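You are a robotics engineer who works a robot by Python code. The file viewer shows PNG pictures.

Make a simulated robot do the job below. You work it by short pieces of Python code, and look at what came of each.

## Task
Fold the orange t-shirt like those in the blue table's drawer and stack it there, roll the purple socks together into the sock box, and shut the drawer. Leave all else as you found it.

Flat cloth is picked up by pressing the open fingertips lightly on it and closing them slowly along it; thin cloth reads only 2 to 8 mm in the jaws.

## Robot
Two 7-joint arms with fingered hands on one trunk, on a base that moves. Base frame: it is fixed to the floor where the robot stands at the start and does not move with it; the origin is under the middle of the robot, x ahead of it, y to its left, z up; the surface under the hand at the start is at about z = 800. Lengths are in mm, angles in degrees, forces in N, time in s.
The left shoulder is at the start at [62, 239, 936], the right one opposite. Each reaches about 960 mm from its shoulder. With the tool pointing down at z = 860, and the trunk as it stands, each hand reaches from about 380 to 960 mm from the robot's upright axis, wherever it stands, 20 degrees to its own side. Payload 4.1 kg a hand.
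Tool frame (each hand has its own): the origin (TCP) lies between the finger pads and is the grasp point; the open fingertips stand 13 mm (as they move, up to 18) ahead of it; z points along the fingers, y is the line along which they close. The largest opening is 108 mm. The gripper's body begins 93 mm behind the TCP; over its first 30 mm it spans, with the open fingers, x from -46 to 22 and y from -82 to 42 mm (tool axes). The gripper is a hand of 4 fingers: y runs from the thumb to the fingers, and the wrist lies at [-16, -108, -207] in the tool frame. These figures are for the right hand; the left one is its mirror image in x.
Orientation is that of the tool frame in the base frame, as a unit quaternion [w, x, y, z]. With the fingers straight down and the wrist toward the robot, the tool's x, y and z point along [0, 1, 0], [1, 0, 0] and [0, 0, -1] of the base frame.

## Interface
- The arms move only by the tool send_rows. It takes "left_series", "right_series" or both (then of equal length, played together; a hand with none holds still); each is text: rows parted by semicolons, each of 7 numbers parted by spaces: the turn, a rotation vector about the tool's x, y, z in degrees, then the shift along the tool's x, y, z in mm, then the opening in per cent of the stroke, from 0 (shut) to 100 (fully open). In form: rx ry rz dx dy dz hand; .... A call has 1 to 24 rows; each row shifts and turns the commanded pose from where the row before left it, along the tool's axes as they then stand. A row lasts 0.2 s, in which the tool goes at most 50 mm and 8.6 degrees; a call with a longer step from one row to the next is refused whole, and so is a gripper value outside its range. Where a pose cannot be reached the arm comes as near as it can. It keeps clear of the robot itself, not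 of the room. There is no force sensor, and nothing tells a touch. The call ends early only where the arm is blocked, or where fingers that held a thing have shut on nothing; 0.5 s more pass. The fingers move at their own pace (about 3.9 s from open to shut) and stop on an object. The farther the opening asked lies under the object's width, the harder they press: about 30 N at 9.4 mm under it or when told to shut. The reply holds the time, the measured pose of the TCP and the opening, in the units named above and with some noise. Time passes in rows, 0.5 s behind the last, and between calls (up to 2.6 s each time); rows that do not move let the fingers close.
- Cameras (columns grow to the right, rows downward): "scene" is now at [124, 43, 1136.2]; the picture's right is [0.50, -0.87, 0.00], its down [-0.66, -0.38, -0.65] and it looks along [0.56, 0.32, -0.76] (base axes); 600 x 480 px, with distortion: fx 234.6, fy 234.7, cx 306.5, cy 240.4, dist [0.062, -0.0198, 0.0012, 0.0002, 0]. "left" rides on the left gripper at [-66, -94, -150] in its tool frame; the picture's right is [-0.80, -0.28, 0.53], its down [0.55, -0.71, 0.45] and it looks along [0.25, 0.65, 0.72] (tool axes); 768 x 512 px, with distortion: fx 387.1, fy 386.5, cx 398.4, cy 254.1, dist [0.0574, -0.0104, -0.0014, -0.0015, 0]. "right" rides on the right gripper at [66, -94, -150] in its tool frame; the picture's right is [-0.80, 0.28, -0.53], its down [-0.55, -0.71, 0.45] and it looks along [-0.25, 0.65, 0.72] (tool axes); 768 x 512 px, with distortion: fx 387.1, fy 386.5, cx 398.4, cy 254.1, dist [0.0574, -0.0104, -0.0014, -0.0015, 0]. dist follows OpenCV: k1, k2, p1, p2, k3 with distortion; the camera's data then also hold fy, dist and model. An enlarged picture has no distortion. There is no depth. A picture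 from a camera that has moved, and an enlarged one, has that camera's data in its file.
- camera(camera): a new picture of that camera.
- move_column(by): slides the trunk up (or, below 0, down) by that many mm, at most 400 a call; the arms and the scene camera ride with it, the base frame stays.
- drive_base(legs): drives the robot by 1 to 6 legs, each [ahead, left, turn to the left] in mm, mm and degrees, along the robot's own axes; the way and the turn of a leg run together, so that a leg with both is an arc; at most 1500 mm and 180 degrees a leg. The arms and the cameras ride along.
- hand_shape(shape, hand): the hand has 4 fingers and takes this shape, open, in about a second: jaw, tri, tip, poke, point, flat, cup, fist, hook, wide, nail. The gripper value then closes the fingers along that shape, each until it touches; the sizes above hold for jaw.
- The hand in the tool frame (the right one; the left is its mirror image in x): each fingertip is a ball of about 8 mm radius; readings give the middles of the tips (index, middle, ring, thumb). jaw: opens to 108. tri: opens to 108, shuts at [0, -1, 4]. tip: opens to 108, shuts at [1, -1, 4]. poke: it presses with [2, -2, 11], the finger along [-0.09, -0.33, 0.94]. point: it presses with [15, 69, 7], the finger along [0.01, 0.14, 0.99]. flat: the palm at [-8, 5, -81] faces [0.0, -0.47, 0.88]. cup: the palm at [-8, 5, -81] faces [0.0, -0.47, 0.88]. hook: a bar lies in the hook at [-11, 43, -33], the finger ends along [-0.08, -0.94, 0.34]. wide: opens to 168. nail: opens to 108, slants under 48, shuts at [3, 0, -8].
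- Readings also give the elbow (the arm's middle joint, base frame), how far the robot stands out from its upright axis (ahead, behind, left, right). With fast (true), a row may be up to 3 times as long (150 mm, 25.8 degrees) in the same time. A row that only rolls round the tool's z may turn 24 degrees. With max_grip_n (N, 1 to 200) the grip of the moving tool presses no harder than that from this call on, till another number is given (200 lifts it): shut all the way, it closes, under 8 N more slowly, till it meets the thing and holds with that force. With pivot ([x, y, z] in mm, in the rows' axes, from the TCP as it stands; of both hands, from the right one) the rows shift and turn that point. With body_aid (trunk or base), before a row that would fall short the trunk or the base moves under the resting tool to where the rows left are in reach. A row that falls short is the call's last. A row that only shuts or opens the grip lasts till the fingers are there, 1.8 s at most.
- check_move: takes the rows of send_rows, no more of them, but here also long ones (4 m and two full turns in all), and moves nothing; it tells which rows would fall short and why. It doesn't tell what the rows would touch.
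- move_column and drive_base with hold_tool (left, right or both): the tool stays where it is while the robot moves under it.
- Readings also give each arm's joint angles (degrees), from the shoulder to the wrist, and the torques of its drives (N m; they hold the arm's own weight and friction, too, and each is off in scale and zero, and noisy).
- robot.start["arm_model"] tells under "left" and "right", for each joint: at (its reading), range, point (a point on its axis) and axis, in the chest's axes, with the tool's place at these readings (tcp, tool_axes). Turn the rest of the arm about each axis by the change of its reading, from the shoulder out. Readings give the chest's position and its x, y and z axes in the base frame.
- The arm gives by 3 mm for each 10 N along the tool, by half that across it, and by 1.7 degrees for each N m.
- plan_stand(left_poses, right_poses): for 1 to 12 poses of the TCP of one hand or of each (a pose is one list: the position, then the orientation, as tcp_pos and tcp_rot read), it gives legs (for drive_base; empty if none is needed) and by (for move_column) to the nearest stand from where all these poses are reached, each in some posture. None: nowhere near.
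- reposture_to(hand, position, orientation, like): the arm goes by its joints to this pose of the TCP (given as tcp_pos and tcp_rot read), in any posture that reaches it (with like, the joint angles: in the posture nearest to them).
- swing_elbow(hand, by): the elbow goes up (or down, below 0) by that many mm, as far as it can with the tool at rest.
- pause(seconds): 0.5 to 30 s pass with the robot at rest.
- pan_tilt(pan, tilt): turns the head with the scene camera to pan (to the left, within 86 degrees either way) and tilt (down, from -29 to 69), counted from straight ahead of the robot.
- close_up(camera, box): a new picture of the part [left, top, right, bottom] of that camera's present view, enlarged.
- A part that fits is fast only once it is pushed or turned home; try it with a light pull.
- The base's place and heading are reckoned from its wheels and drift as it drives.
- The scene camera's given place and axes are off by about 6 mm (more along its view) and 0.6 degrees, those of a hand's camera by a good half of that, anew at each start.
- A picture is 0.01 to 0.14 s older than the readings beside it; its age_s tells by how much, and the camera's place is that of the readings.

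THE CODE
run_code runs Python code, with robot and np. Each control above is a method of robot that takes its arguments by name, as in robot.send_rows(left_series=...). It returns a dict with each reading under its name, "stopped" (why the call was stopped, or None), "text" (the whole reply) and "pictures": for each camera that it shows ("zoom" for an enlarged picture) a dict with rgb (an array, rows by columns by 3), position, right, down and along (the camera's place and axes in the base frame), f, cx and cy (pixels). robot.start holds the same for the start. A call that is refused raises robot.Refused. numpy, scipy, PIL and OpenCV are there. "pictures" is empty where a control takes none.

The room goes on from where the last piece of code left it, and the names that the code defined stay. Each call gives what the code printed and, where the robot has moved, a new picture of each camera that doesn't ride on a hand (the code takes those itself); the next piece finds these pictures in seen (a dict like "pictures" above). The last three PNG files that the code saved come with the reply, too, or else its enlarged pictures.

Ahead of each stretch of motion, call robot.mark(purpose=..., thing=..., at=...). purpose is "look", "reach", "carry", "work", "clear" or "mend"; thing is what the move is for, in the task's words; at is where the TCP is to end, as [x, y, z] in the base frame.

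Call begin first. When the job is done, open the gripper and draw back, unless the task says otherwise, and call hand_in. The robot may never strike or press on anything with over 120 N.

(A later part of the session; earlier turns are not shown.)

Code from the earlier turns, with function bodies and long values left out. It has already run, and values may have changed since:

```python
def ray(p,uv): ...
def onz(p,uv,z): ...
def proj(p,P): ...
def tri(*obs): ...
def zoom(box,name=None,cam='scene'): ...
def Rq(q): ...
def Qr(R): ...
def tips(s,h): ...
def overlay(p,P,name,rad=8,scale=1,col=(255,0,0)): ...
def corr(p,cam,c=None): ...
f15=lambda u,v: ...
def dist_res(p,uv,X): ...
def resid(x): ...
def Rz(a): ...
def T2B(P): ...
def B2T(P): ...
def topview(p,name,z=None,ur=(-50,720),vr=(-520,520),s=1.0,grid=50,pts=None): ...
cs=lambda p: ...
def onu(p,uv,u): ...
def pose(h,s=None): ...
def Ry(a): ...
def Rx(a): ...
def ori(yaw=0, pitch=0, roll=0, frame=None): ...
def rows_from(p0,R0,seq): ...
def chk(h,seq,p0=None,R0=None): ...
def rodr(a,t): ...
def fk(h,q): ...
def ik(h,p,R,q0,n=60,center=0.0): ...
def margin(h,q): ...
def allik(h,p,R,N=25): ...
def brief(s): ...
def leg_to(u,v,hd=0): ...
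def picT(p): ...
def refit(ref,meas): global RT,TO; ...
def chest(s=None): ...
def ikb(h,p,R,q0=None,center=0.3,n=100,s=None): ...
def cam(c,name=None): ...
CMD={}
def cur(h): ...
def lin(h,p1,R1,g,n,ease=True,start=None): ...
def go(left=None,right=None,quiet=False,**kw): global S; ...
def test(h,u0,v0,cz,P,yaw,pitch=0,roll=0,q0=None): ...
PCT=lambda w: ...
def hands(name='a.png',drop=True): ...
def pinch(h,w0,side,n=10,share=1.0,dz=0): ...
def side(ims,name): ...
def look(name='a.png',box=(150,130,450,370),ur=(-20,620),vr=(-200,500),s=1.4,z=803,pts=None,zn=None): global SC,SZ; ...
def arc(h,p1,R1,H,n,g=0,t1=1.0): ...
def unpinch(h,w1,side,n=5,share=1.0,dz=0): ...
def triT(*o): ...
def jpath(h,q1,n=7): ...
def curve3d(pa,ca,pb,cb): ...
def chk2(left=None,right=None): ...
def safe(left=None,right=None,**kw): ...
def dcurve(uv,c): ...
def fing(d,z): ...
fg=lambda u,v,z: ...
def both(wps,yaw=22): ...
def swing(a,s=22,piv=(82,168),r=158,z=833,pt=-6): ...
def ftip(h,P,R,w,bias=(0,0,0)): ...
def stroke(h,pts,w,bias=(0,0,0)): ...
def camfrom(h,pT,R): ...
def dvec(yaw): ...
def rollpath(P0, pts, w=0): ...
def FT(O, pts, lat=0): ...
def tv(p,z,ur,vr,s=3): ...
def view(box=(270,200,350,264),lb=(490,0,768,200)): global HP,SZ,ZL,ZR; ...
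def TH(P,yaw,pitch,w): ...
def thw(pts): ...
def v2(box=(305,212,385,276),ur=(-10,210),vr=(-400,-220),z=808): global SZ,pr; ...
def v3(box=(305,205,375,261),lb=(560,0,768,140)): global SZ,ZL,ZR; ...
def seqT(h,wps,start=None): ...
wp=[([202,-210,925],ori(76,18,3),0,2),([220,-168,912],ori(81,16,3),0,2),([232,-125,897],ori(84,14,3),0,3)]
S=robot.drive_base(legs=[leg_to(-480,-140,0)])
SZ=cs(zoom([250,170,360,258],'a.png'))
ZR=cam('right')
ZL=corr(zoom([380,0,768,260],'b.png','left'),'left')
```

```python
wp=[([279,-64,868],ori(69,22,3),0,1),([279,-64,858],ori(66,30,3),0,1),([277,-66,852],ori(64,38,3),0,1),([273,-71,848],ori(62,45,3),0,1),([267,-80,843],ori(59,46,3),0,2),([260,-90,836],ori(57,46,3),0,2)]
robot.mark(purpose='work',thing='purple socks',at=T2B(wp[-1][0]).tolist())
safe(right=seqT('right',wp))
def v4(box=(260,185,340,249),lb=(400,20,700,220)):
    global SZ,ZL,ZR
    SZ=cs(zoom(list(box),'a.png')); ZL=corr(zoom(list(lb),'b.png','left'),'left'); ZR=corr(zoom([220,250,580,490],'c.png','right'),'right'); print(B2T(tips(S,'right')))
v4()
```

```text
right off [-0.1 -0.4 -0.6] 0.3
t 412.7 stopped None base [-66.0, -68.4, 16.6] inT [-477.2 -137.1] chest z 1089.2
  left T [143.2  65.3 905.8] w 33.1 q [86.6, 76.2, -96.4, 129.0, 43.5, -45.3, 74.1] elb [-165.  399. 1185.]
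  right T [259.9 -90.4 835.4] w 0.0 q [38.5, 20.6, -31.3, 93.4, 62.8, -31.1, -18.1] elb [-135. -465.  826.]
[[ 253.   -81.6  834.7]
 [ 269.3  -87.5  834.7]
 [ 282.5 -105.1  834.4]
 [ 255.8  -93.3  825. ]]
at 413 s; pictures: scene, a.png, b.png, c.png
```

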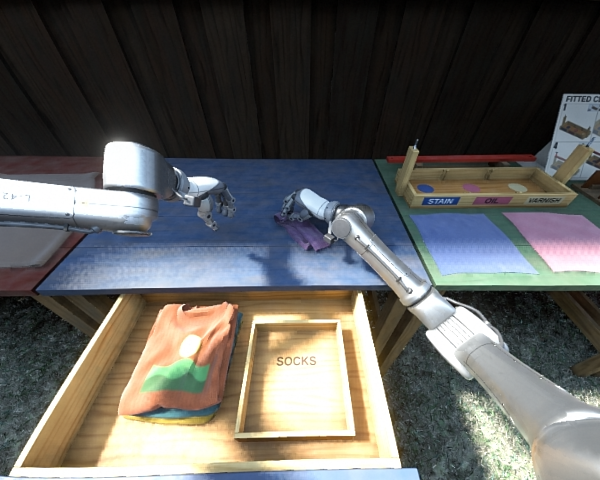

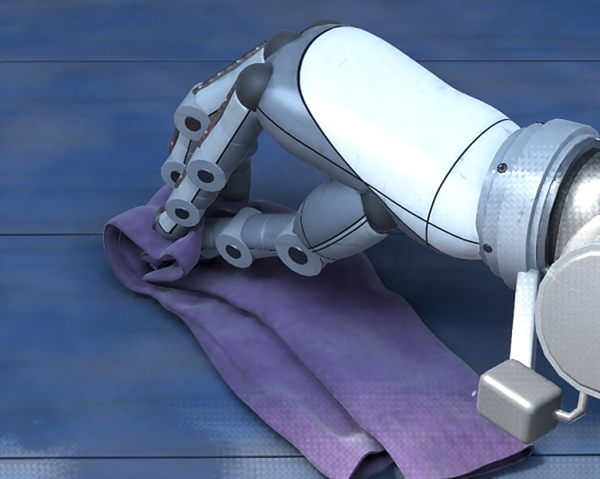

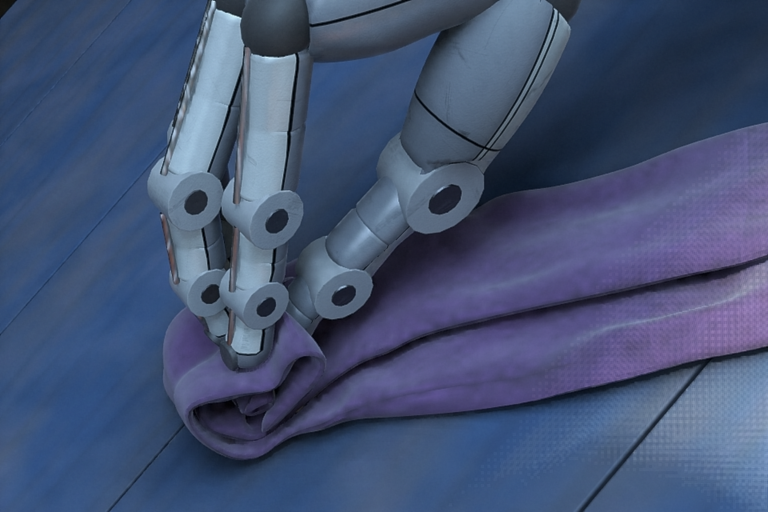

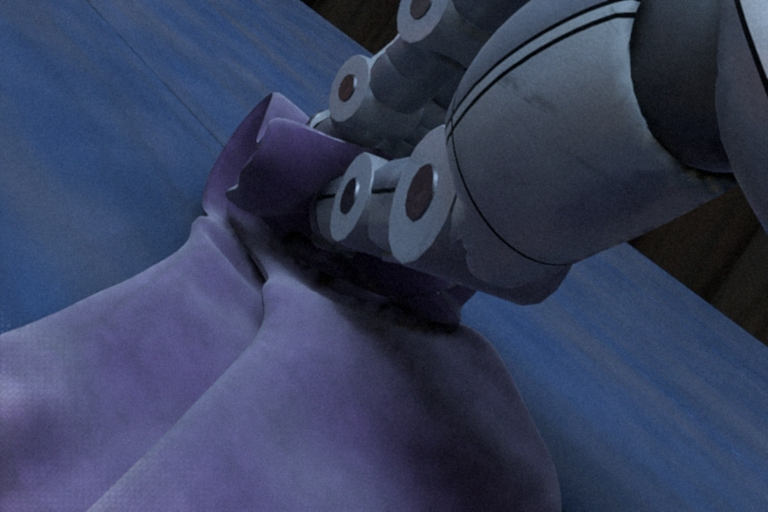

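```python
O=(260,-90)
wp=FT(O,[(-7,835,12,820,57,2),(-6,835,28,819.5,56,3),(-5,834,44,823,55,3),(-4,833,52,830,54,2)])
for q in wp: print(np.round(q[0],1),round(q[2],1),np.degrees(np.arccos(-q[1][2,2])).round())
robot.mark(purpose='work',thing='purple socks',at=T2B(wp[-1][0]).tolist())
safe(right=seqT('right',wp))
v4()
```

```text
[257.4 -94.3 830.2] 8.2 42.0
[ 252.9 -100.5  830.5] 21.4 27.0
[ 248.2 -106.7  832.1] 34.2 15.0
[ 245.6 -109.6  835.2] 40.1 6.0
  right off [ 0.1 -0.  -0.5] 0.3
t 416.1 stopped None base [-66.0, -68.4, 16.6] inT [-477.2 -137.1] chest z 1089.1
  left T [143.4  65.6 905.6] w 33.1 q [86.6, 76.2, -96.4, 129.0, 43.5, -45.4, 74.2] elb [-165.  399. 1185.]
  right T [ 245.7 -109.6  834.7] w 39.4 q [57.2, 22.6, -40.1, 88.0, 56.7, -70.0, 5.3] elb [ -55. -443.  925.]
[[ 255.   -81.5  833.4]
 [ 269.4  -92.1  831.4]
 [ 285.3 -102.9  835.9]
 [ 231.4 -132.5  829. ]]
at 416 s; pictures: scene, a.png, b.png, c.png
```

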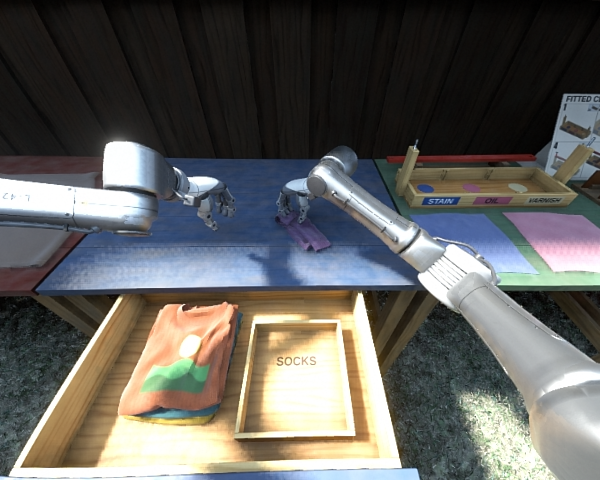

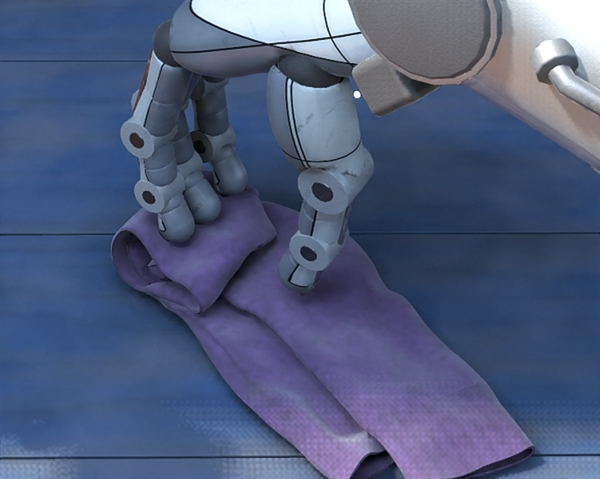

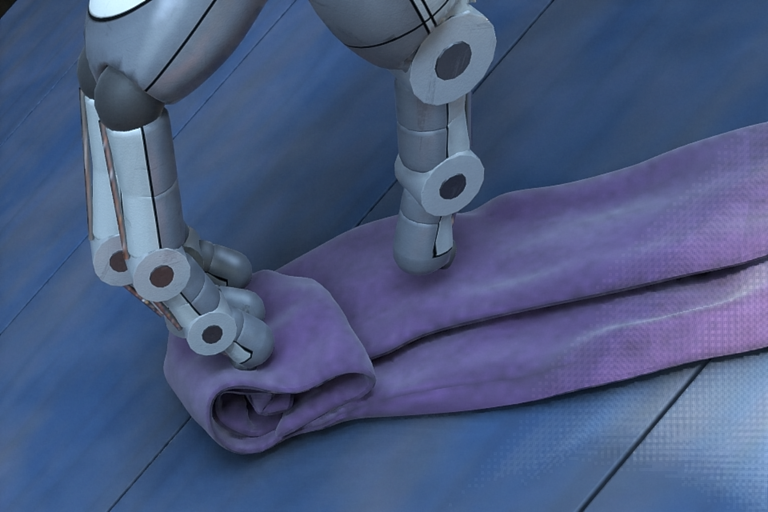

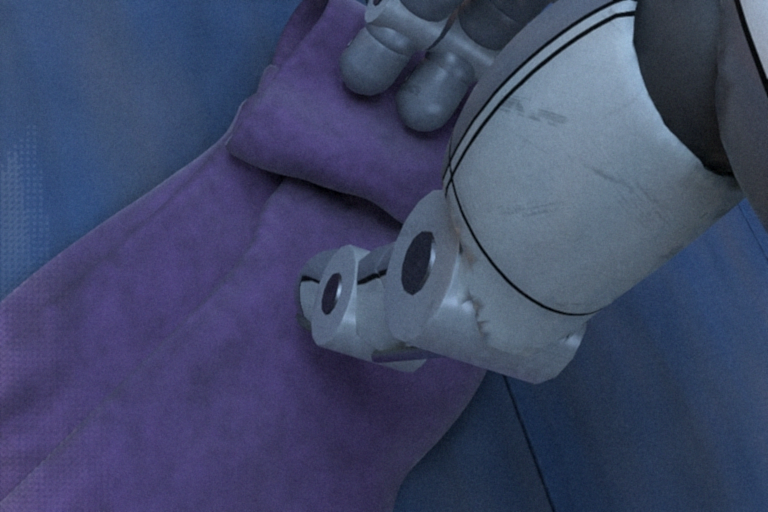

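```python
O=(260,-90)
P0=np.array([*O,0.])-4*dvec(55)
O2=tuple(P0[:2])
wp=FT(O2,[(2,831.5,58,832,53,1),(14,830.5,70,834,48,2),(28,829.5,84,835,43,2),(42,828,98,835,38,2),(50,826.5,106,834,36,2)])
for q in wp: print(np.round(q[0],1),round(q[2],1),np.degrees(np.arccos(-q[1][2,2])).round())
robot.mark(purpose='work',thing='purple socks',at=T2B(wp[-1][0]).tolist())
safe(right=seqT('right',wp))
v4(box=(265,195,345,259),lb=(440,0,740,200))
```

```text
[ 244.3 -110.9  835.4] 40.0 3.0
[ 234.5 -118.1  835.9] 40.1 4.0
[ 222.7 -125.9  835.9] 40.3 5.0
[ 210.1 -132.6  835.2] 40.4 6.0
[ 203.1 -136.5  833.9] 40.5 7.0
  right off [ 0.4  0.4 -0.3] 0.3
t 418.3 stopped None base [-66.0, -68.4, 16.6] inT [-477.2 -137.1] chest z 1089.1
  left T [143.3  65.4 905.7] w 33.1 q [86.6, 76.2, -96.4, 129.0, 43.5, -45.4, 74.1] elb [-165.  399. 1185.]
  right T [ 203.5 -136.1  833.6] w 39.4 q [56.1, 23.6, -42.5, 97.1, 47.5, -84.9, 29.0] elb [ -59. -452.  919.]
[[ 220.2 -112.5  827.2]
 [ 230.3 -127.5  825.8]
 [ 243.1 -141.6  829.4]
 [ 182.6 -154.   833. ]]
at 418 s; pictures: scene, a.png, b.png, c.png
```

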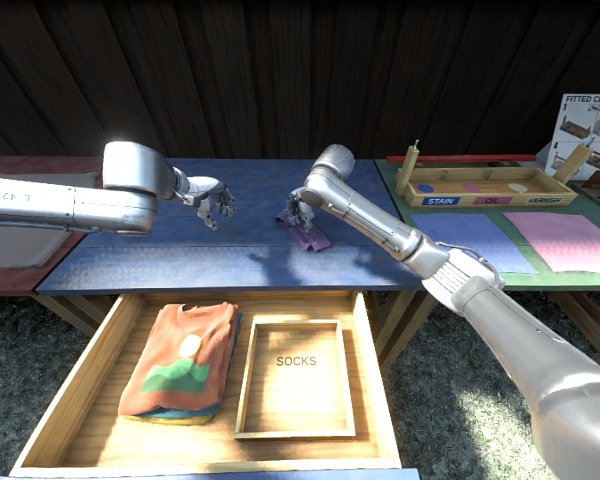

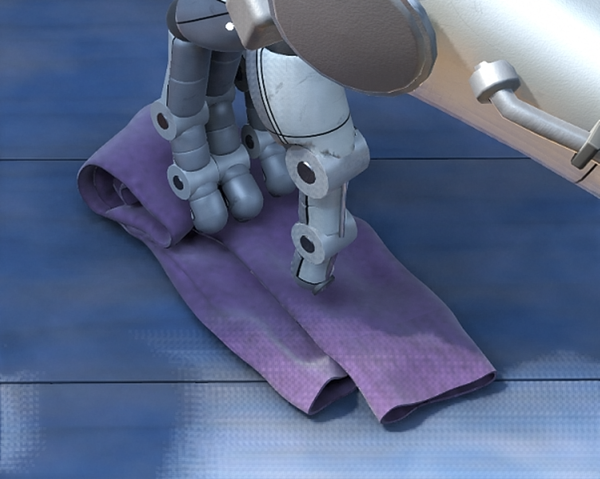

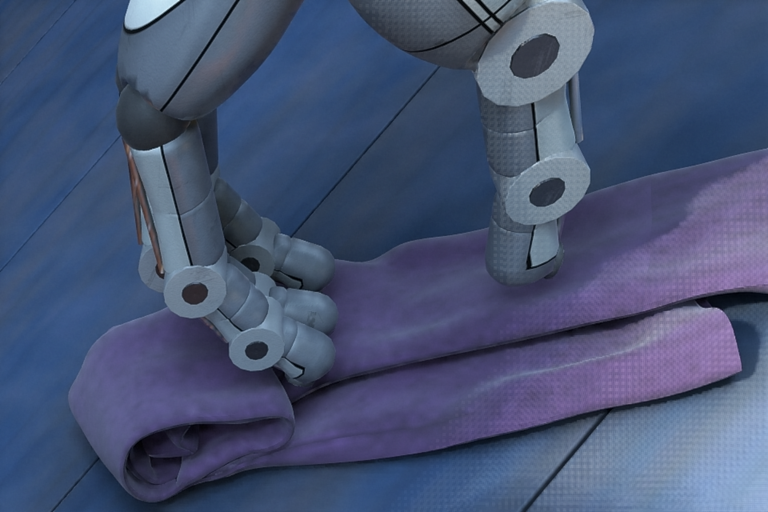

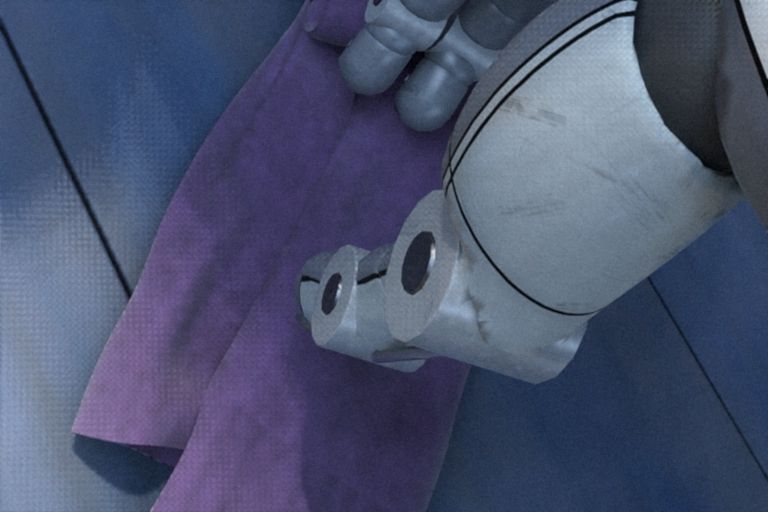

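```python
for nm,a,b in [('near rear',(79,180),(126,465)),('near front',(168,246),(293,428)),('near top',(97,165),(165,425)),('near bottom',(105,218),(165,499)),('outer cuff near',(308,414),(740,372))]:
    print(nm,triT((SZ,a),(ZL,b)))
print('far rear',B2T(onz(ZL,np.array([[68,400.]]),815)))
pl=cam('left')
side([tv(p,812,(100,330),(-250,-30),2.8) for p in (SZ,pl)],'c.png')
```

```text
near rear (array([244.4, -56.6, 827.7]), [2.7, 2.7])
near front (array([216.4, -94.9, 814. ]), [1.6, 1.6])
near top (array([229.4, -66.3, 844.5]), [0.1, 0.1])
near bottom (array([252.2, -64.8, 798.2]), [1.5, 1.5])
outer cuff near (array([ 130.7, -152.9,  802.9]), [0.8, 0.8])
far rear [[308.7 -79.  815. ]]
at 418 s; pictures: c.png
```

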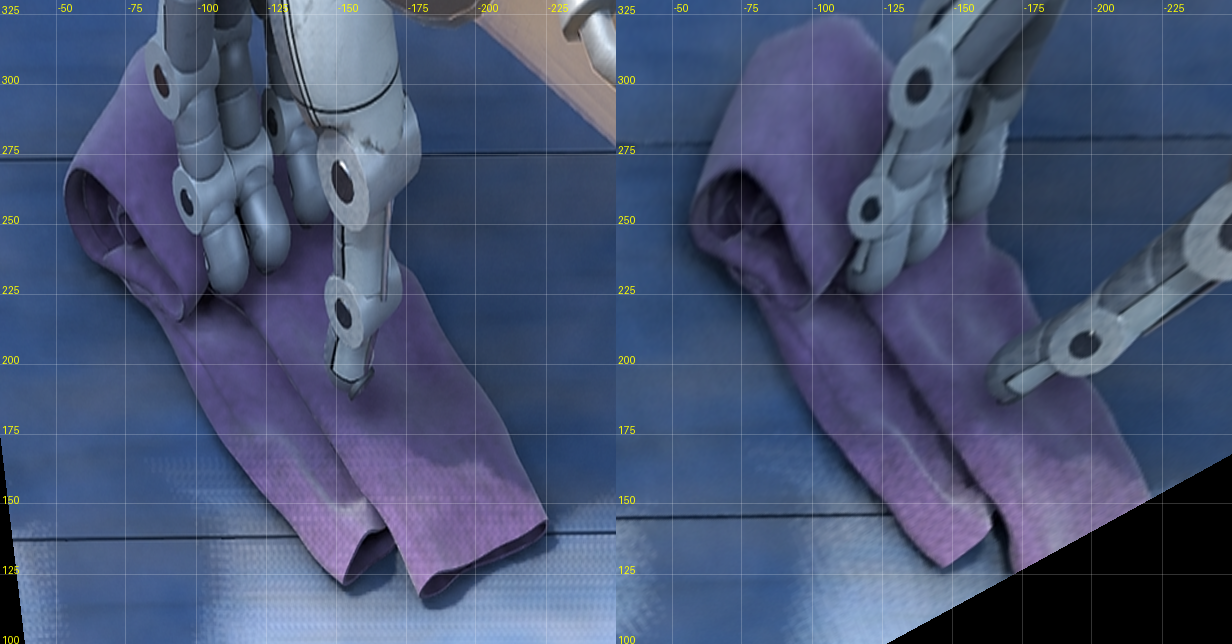

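```python
O=(274.6,-65)
wp=[([207,-133,852],ori(39,-6,3),41,1),([232,-112,872],ori(47,-9,3),42,2)]+FT(O,[(-12,858,44,872,56,2),(-17,832,38,853,58,2),(-16,810,36,835,58,2),(-4,809,35,830,58,3),(8,811,34,826.5,58,3),(14,815,34,826,58,2),(14,815,34,826,58,1)])
for q in wp: print(np.round(q[0],1),round(q[2],1),np.degrees(np.arccos(-q[1][2,2])).round())
robot.mark(purpose='work',thing='purple socks',at=T2B(wp[-1][0]).tolist())
safe(right=seqT('right',wp),max_grip_n=8)
v4(box=(260,185,340,249),lb=(400,20,700,220))
```

```text
[ 207 -133  852] 41 7.0
[ 232 -112  872] 42 9.0
[266.3 -77.7 868.6] 41.7 13.0
[270.2 -73.2 846. ] 42.9 19.0
[270.6 -72.5 825.9] 41.7 24.0
[267.7 -77.1 822.8] 28.3 26.0
[264.9 -81.7 822. ] 14.3 28.0
[263.2 -84.4 823.9] 6.8 25.0
[263.2 -84.4 823.9] 6.8 25.0
  right off [0.5 0.  0.3] 0.3
t 423.1 stopped None base [-66.0, -68.4, 16.6] inT [-477.2 -137.1] chest z 1088.4
  left T [143.4  65.4 905.7] w 33.1 q [86.8, 76.2, -96.4, 129.1, 43.6, -45.5, 74.2] elb [-165.  399. 1185.]
  right T [263.7 -84.4 824.2] w 12.8 q [86.9, 10.5, -70.3, 44.2, 89.1, -76.5, -8.2] elb [ -10. -301. 1077.]
[[262.4 -71.4 815.5]
 [276.6 -81.3 814.5]
 [291.9 -92.6 819.1]
 [258.4 -92.2 826.6]]
at 423 s; pictures: scene, a.png, b.png, c.png
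```

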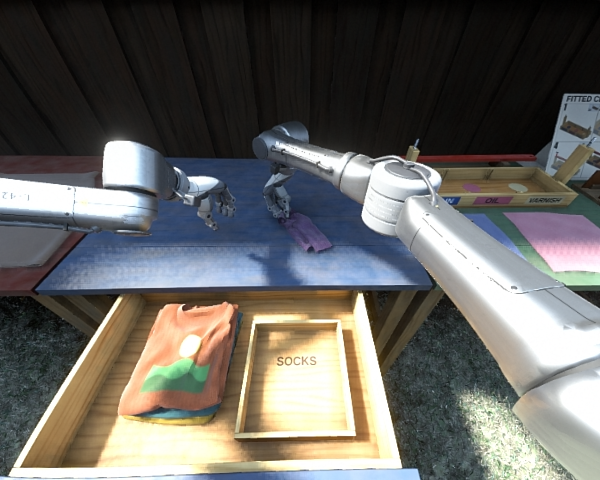

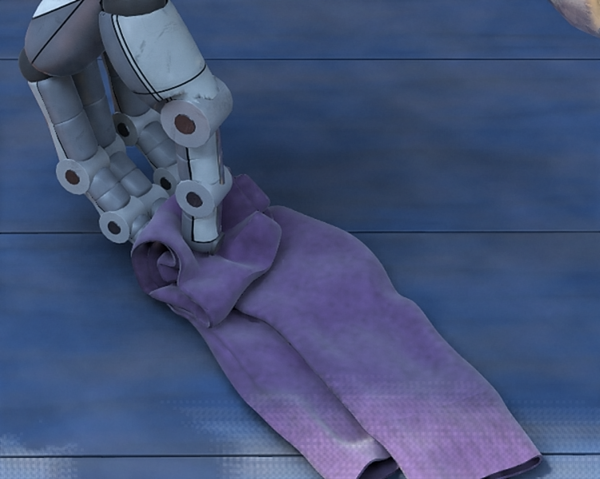

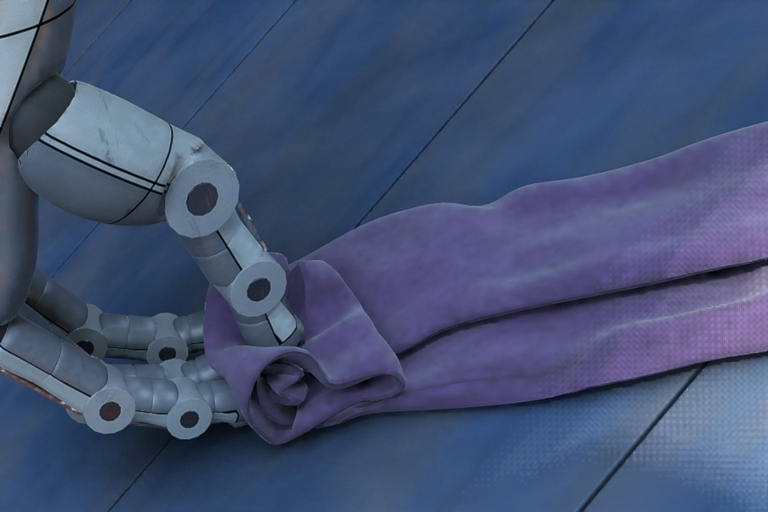

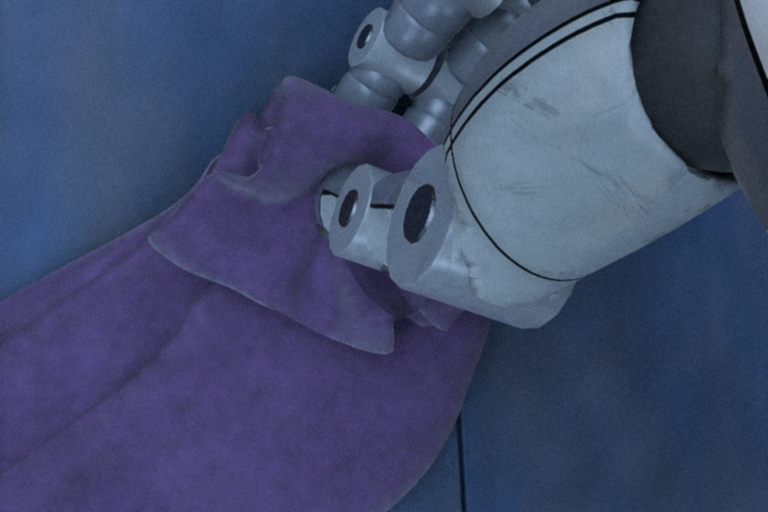

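```python
wp=[([262,-86,830],ori(58,-17,3),2,1),([260,-89,837],ori(57,-9,3),0,1),([257,-93,843],ori(56,-1,3),0,1),([254,-97,848],ori(55,7,3),0,1),([250,-101,851],ori(53,15,3),0,1),([246,-106,853],ori(51,23,3),0,1),([241,-111,854],ori(49,31,3),0,1),([235,-117,854],ori(47,39,3),0,1)]
robot.mark(purpose='work',thing='purple socks',at=T2B([199,-142,839]).tolist())
safe(right=seqT('right',wp))
v4(box=(260,185,340,249),lb=(420,0,720,200))
```

```text
right off [-0.2 -0.1 -0.6] 0.3
t 426.2 stopped None base [-66.0, -68.4, 16.6] inT [-477.2 -137.1] chest z 1088.4
  left T [143.4  65.2 905.7] w 33.1 q [86.7, 76.3, -96.4, 129.0, 43.7, -45.3, 74.1] elb [-165.  399. 1185.]
  right T [ 234.8 -117.1  853.4] w 7.8 q [42.5, 33.3, -48.4, 103.1, 25.9, -29.3, 32.3] elb [-124. -531.  868.]
[[ 237.3 -103.9  857.7]
 [ 249.  -115.5  857. ]
 [ 258.8 -132.9  855.5]
 [ 230.7 -120.   847.2]]
at 426 s; pictures: scene, a.png, b.png, c.png
```

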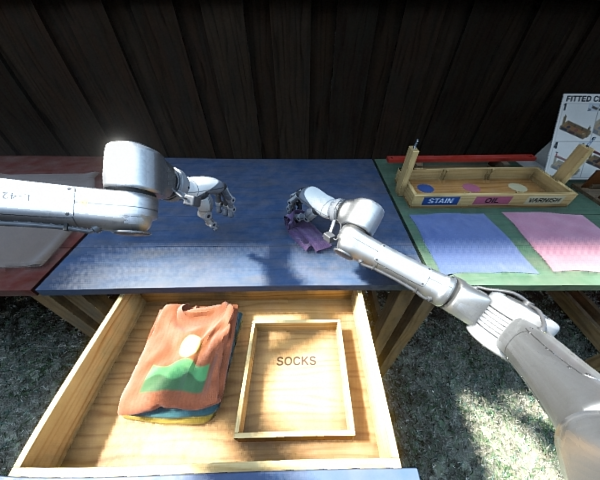

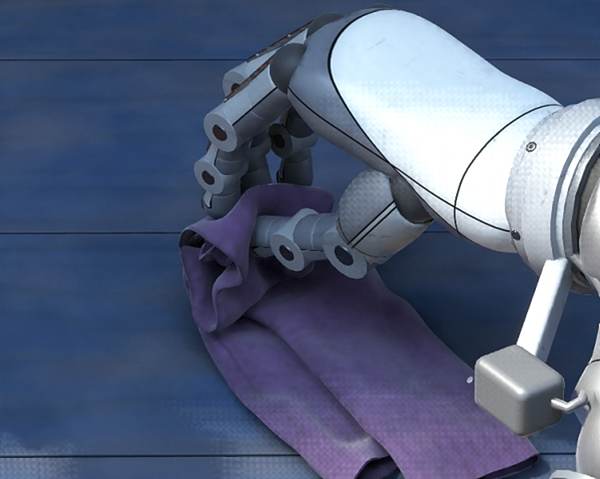

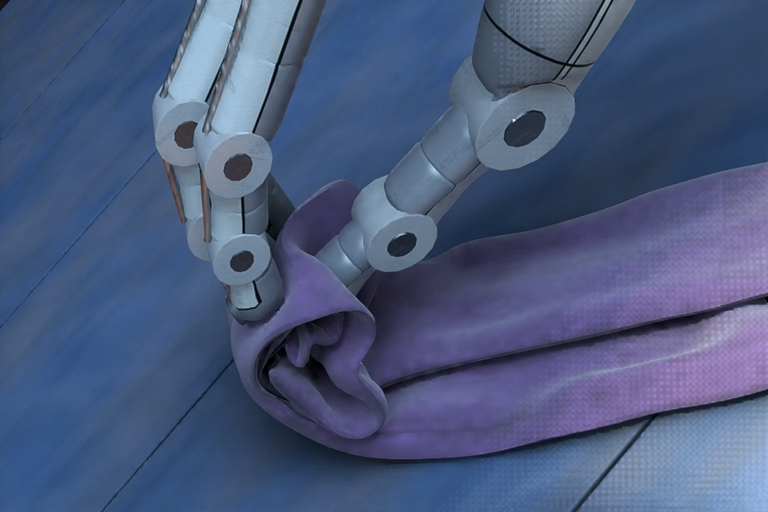

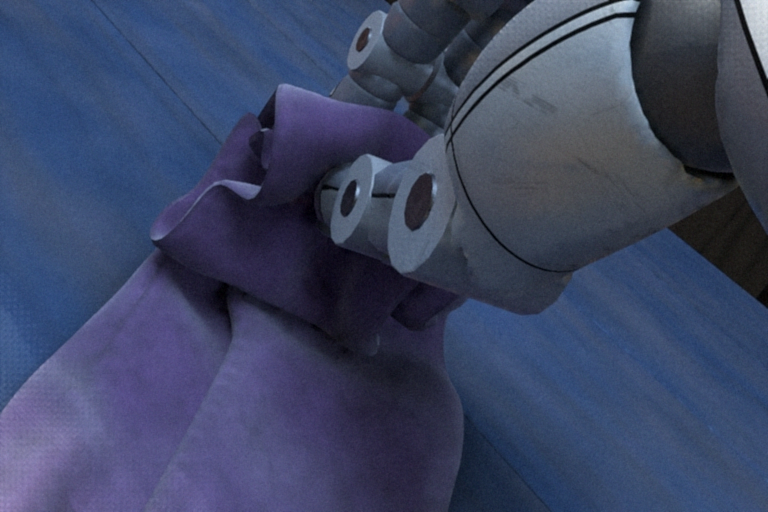

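```python
wp=[([228,-123,853],ori(45,46,3),0,1),([220,-129,851],ori(42,48,3),0,1),([212,-135,848],ori(40,48,3),0,1),([204,-140,844],ori(38,48,3),0,1),([197,-144,839],ori(36,48,3),0,2)]
safe(right=seqT('right',wp))
v4(box=(265,195,345,259),lb=(440,0,740,200))
```

```text
right off [-0.2 -0.7 -0.2] 0.3
t 427.9 stopped None base [-66.0, -68.4, 16.6] inT [-477.2 -137.1] chest z 1088.4
  left T [143.4  65.1 905.7] w 33.1 q [86.7, 76.2, -96.4, 128.9, 43.7, -45.3, 74.0] elb [-165.  399. 1185.]
  right T [ 196.8 -144.7  838.8] w 8.4 q [23.6, 21.7, -36.7, 109.9, 2.1, -31.1, 32.5] elb [-223. -488.  768.]
[[ 201.3 -132.8  844.8]
 [ 210.6 -146.4  844. ]
 [ 216.9 -165.2  841.6]
 [ 192.6 -146.2  830.9]]
at 428 s; pictures: scene, a.png, b.png, c.png
```

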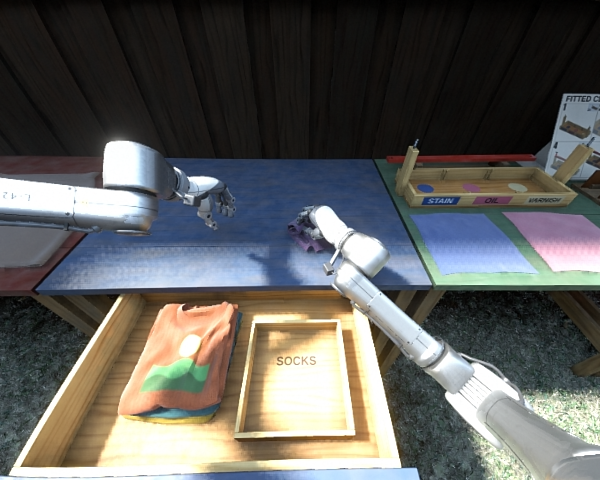

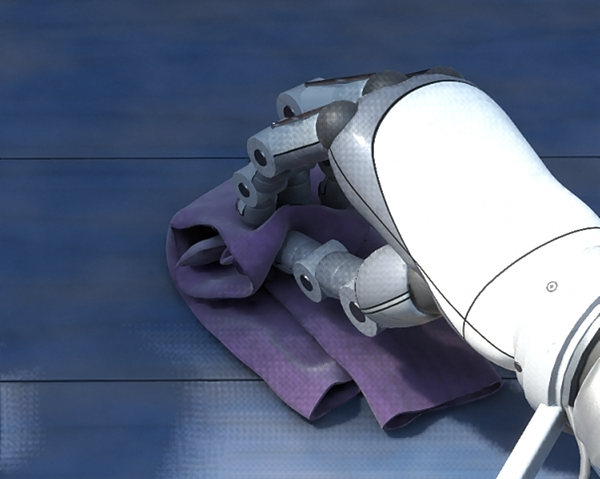

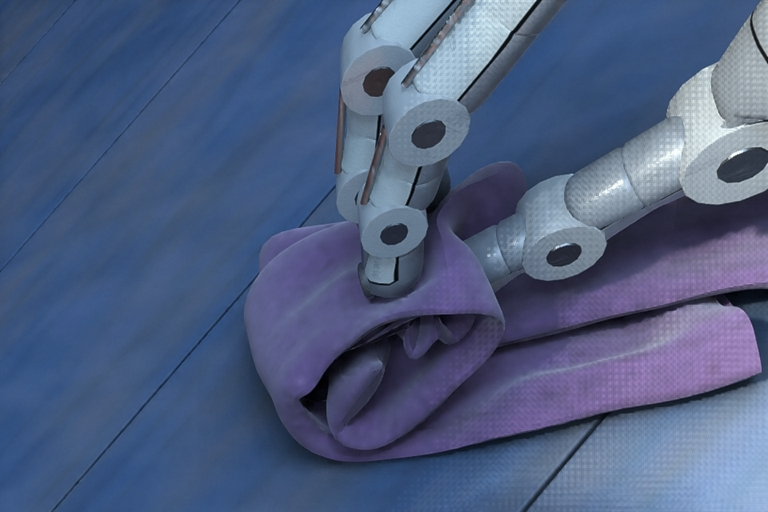

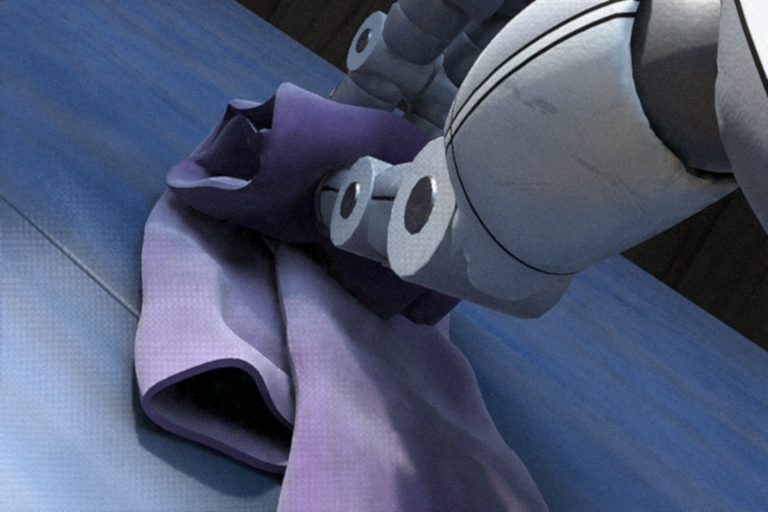

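```python
O=(197,-144)
wp=FT(O,[(-10,844,12,826,36,2),(-9,842,28,823.5,36,3),(-8,840,44,827,36,3),(-8,840,52,835,36,2),(-14,854,46,854,36,2),(-36,866,24,874,37,2)])
for q in wp: print(np.round(q[0],1),round(q[2],1),np.degrees(np.arccos(-q[1][2,2])).round())
robot.mark(purpose='work',thing='purple socks',at=T2B(wp[-1][0]).tolist())
safe(right=seqT('right',wp))
v4(box=(265,200,345,264),lb=(468,0,768,200))
```

```text
[ 194.2 -146.2  837.7] 12.4 43.0
[ 188.  -150.8  836. ] 25.4 29.0
[ 181.7 -155.3  837.1] 37.6 16.0
[ 179.  -157.3  841.2] 44.2 7.0
[ 184.1 -153.6  857.7] 44.0 3.0
[ 202.4 -140.5  873.7] 44.5 7.0
  right off [ 0.2 -0.2 -0.9] 0.3
t 431.8 stopped None base [-66.0, -68.4, 16.6] inT [-477.2 -137.1] chest z 1088.4
  left T [143.3  65.4 905.7] w 33.1 q [86.7, 76.3, -96.4, 129.0, 43.6, -45.4, 74.1] elb [-166.  399. 1185.]
  right T [ 202.6 -140.7  872.8] w 42.0 q [61.6, 28.4, -45.2, 99.0, 54.7, -84.3, 32.0] elb [ -44. -471.  961.]
[[ 221.2 -116.4  864.7]
 [ 231.9 -131.6  865.1]
 [ 244.  -144.9  867.8]
 [ 180.2 -161.5  872.4]]
at 432 s; pictures: scene, a.png, b.png, c.png
```

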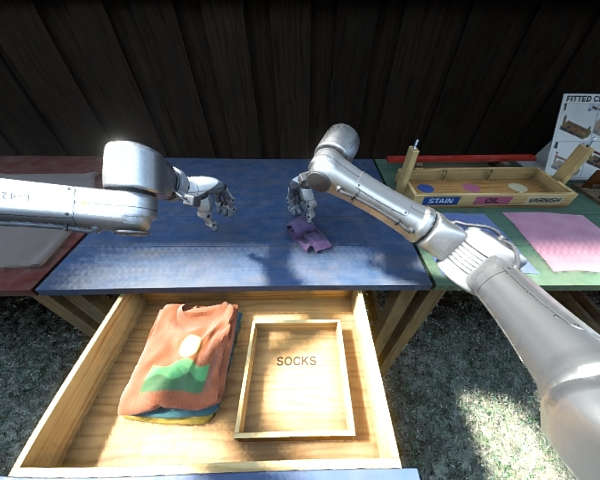

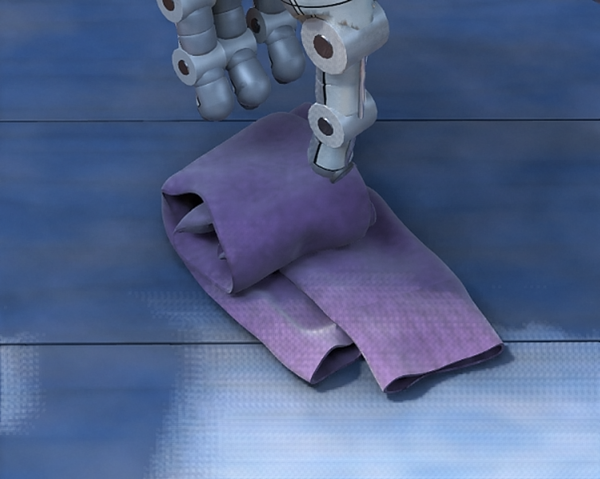

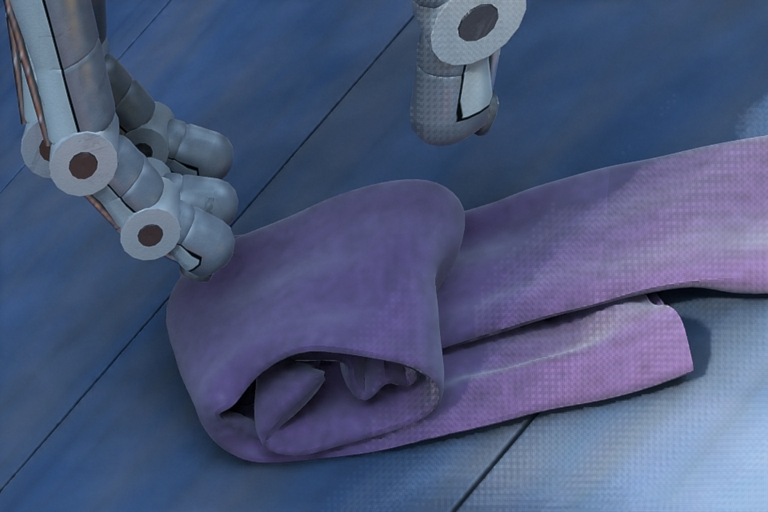

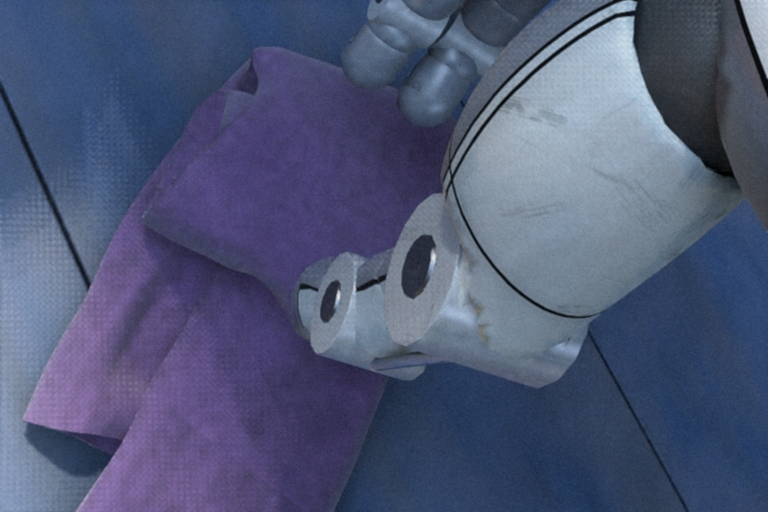

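```python
for nm,a,b in [('near rear',(162,190),(218,415)),('near front',(233,293),(441,400)),('near top',(200,195),(310,352)),('outer cuff near',(311,384),(693,373))]:
    print(nm,triT((SZ,a),(ZL,b)))
print(triT((SZ,(233,293)),(ZR,(143,218))),triT((SZ,(162,190)),(ZR,(255,52))))
print('far rear',B2T(onz(ZL,np.array([[168,310.]]),815)),'far front',B2T(onz(ZL,np.array([[462,215.]]),825)))
pl=cam('left'); pr=cam('right')
side([tv(p,818,(100,300),(-250,-60),2.8) for p in (SZ,pl,pr)],'c.png')
```

```text
near rear (array([213.9, -92.8, 824.3]), [0.3, 0.3])
near front (array([ 167.9, -123.2,  811.7]), [1.3, 1.3])
near top (array([ 191.4, -109.6,  840.1]), [0.7, 0.7])
outer cuff near (array([ 126.6, -153.9,  802.5]), [0.7, 0.7])
(array([ 170.8, -122.5,  807.1]), [0.1, 0.1]) (array([214.9, -93. , 822.8]), [0.4, 0.4])
far rear [[ 271.6 -131.8  815. ]] far front [[ 194.7 -174.6  825. ]]
at 432 s; pictures: c.png
```

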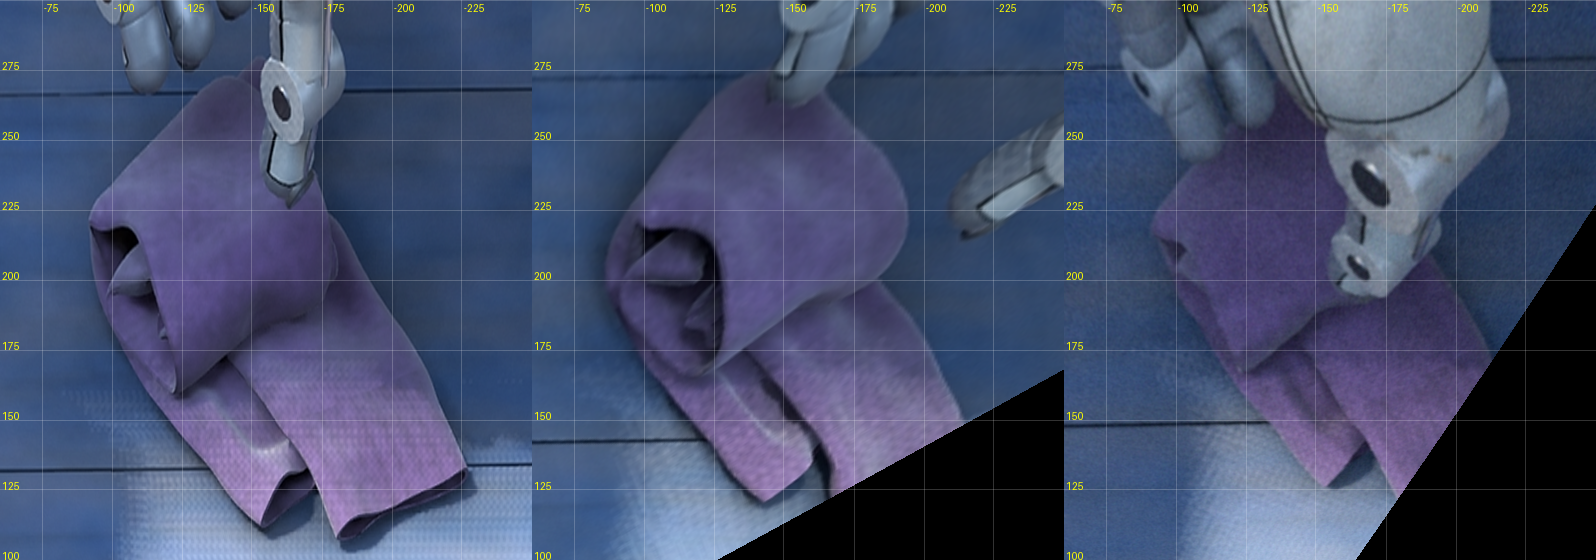

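```python
O=(240,-112.5)
wp=FT(O,[(-12,856,46,872,37,2),(-19,834,41,858,37,2),(-18,810,40,839,37,2),(-5,809,39,833,37,3),(8,811,38,829,37,3),(15,816,38,828,37,3),(15,816,38,828,37,1)])
for q in wp: print(np.round(q[0],1),round(q[2],1),np.degrees(np.arccos(-q[1][2,2])).round())
robot.mark(purpose='work',thing='purple socks',at=T2B(wp[-1][0]).tolist())
safe(right=seqT('right',wp),max_grip_n=8)
v4(box=(265,200,345,264),lb=(468,0,768,200))
```

```text
[ 227.2 -122.3  867.6] 44.2 14.0
[ 232.3 -118.5  849.5] 48.6 21.0
[ 232.6 -118.3  827.8] 48.8 25.0
[ 227.9 -121.9  824.3] 34.1 27.0
[ 223.1 -125.4  823.3] 19.0 28.0
[ 220.1 -127.7  825.4] 9.9 24.0
[ 220.1 -127.7  825.4] 9.9 24.0
  right off [ 0.6  0.1 -1.3] 0.1
t 435.5 stopped None base [-66.0, -68.4, 16.6] inT [-477.2 -137.1] chest z 1088.4
  left T [143.4  65.6 905.6] w 33.1 q [86.7, 76.3, -96.4, 129.1, 43.6, -45.4, 74.1] elb [-166.  399. 1185.]
  right T [ 220.7 -127.6  824.1] w 18.3 q [69.7, 19.2, -50.4, 74.8, 63.1, -90.4, 23.3] elb [ -20. -395.  990.]
[[ 224.1 -114.5  816.6]
 [ 236.2 -127.3  814.1]
 [ 247.  -143.2  816.9]
 [ 212.2 -133.3  826.7]]
at 436 s; pictures: scene, a.png, b.png, c.png
```

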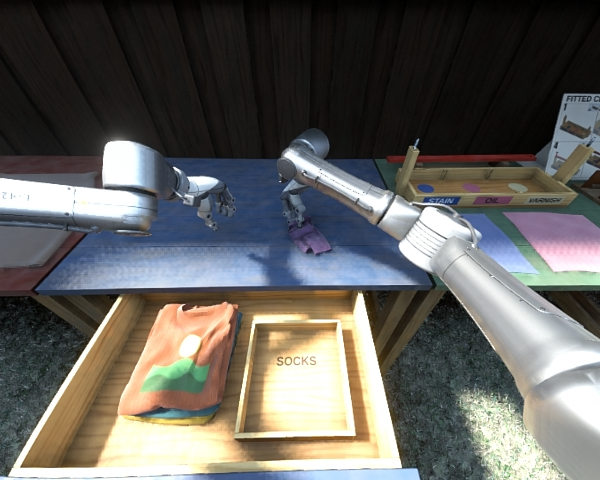

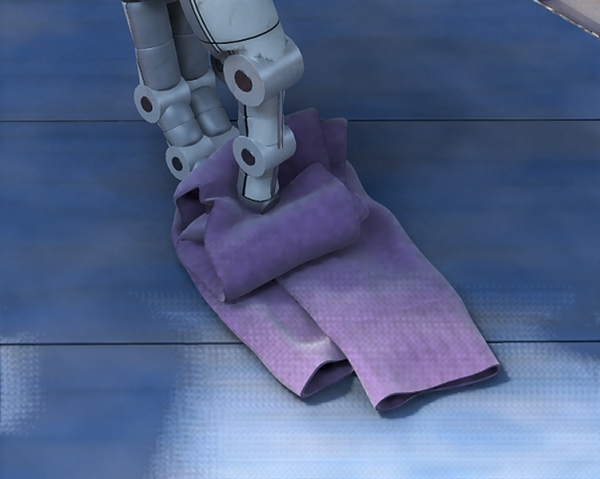

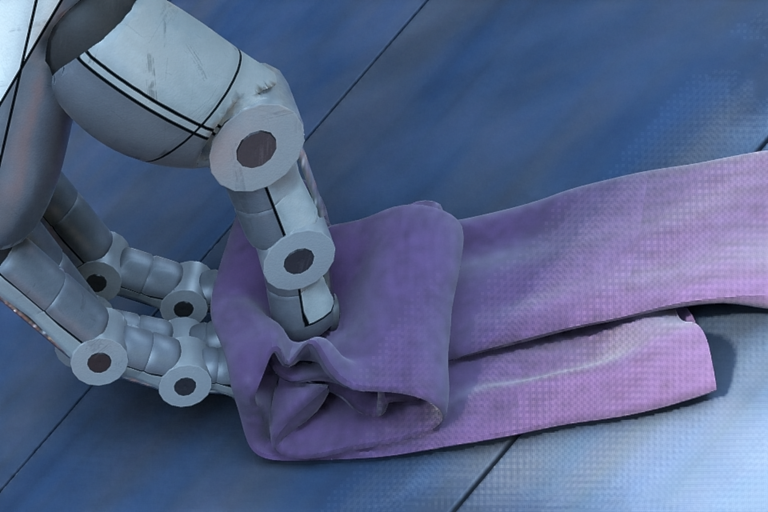

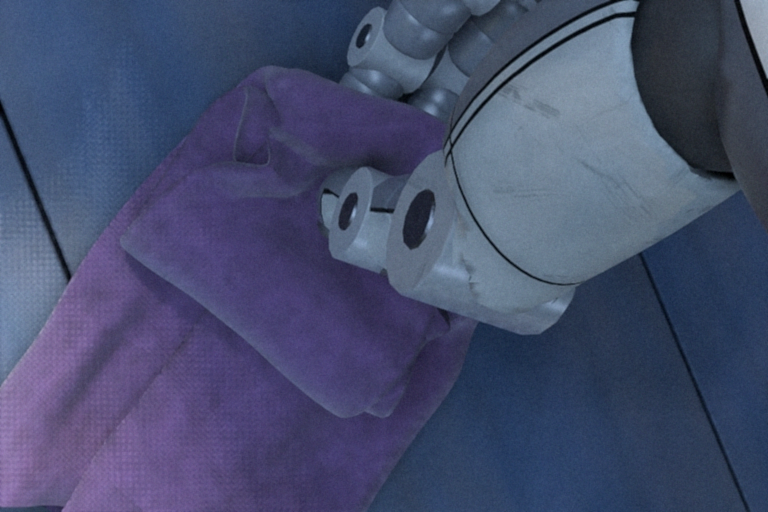

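```python
wp=rollpath(B2T(cur('right')[0]),[(2,832,37,-16,1,5),(5,840,37,-8,1,0),(10,847,37,0,1,0),(16,852,36,8,1,0),(23,856,36,16,1,0),(30,858,36,24,1,0),(38,859,35,32,1,0),(46,859,35,40,1,0),(55,858,35,47,1,0),(65,856,34,48,1,0),(75,853,34,48,1,0),(84,849,34,48,1,0),(91,844,34,48,2,0)])
print(wp[-1][0])
robot.mark(purpose='work',thing='purple socks',at=T2B(wp[-1][0]).tolist())
safe(right=seqT('right',wp))
v4(box=(272,210,352,274),lb=(528,0,768,160))
```

```text
[ 145.6 -179.9  844. ]
  right off [ 0.6 -0.5 -1.1] 0.4
t 439.1 stopped None base [-66.0, -68.4, 16.6] inT [-477.2 -137.1] chest z 1089.0
  left T [143.3  65.1 905.8] w 33.1 q [86.6, 76.1, -96.4, 128.8, 43.6, -45.3, 74.1] elb [-165.  399. 1185.]
  right T [ 146.2 -180.4  842.9] w 4.1 q [16.8, 26.4, -36.7, 119.9, -2.1, -33.6, 35.9] elb [-267. -523.  761.]
[[ 150.7 -167.   848.1]
 [ 160.3 -184.   847.7]
 [ 165.8 -201.2  844.9]
 [ 143.  -181.8  834.1]]
at 439 s; pictures: scene, a.png, b.png, c.png
```

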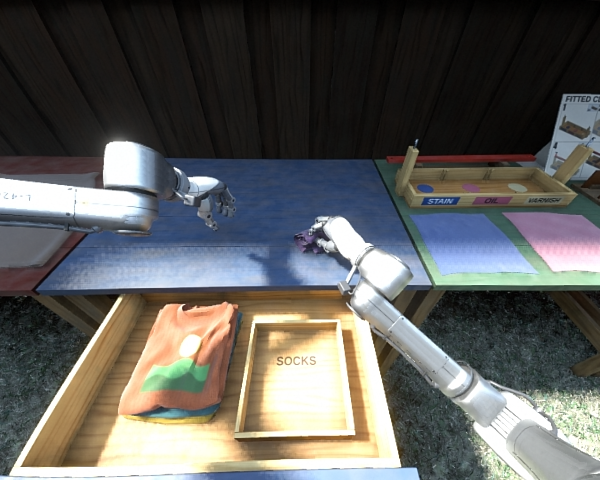

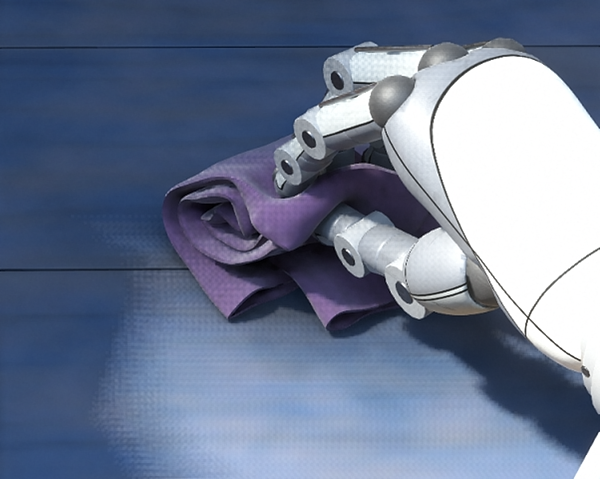

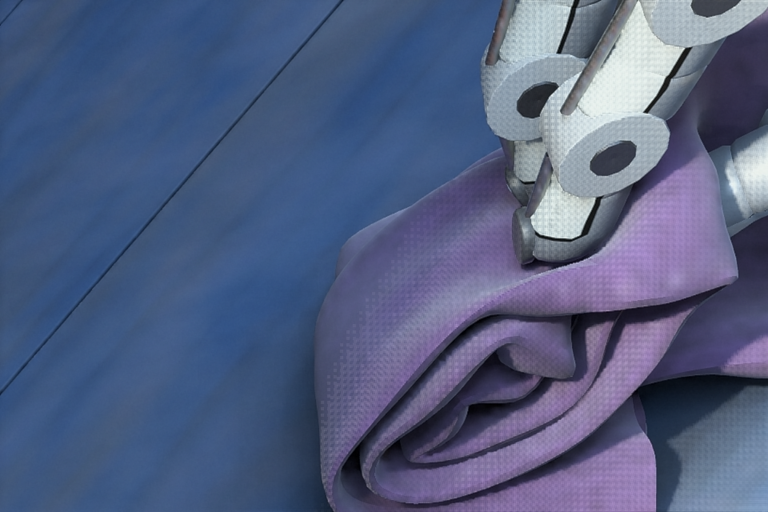

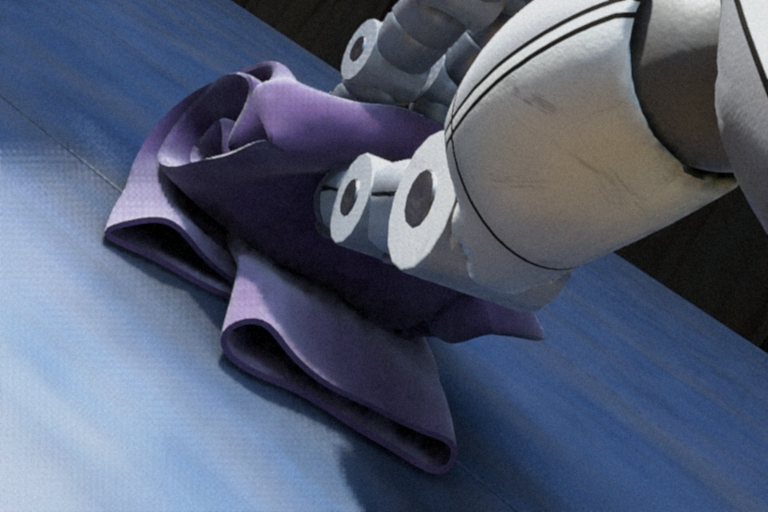

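```python
O=(145.6,-179.9)
wp=FT(O,[(-10,848,12,829,34,2),(-9,846,28,826,34,3),(-8,844,44,829,34,3),(-8,845,52,838,34,2),(-14,860,46,860,34,2),(-40,870,20,879,34,2)])
robot.mark(purpose='work',thing='purple socks',at=T2B(wp[-1][0]).tolist())
safe(right=seqT('right',wp))
v4(box=(272,210,352,274),lb=(528,0,768,160))
```

```text
right off [ 0.7 -0.1 -1.1] 0.3
t 442.4 stopped None base [-66.0, -68.4, 16.6] inT [-477.2 -137.1] chest z 1090.0
  left T [143.5  65.4 905.6] w 33.1 q [86.5, 76.2, -96.4, 129.0, 43.3, -45.3, 74.2] elb [-165.  399. 1186.]
  right T [ 155.1 -174.4  877.1] w 42.6 q [57.8, 34.1, -44.5, 111.5, 54.8, -88.8, 39.3] elb [ -62. -512.  955.]
[[ 173.8 -149.9  868.8]
 [ 184.7 -166.2  868.3]
 [ 194.6 -180.8  872.2]
 [ 130.9 -192.9  877. ]]
at 442 s; pictures: scene, a.png, b.png, c.png
```

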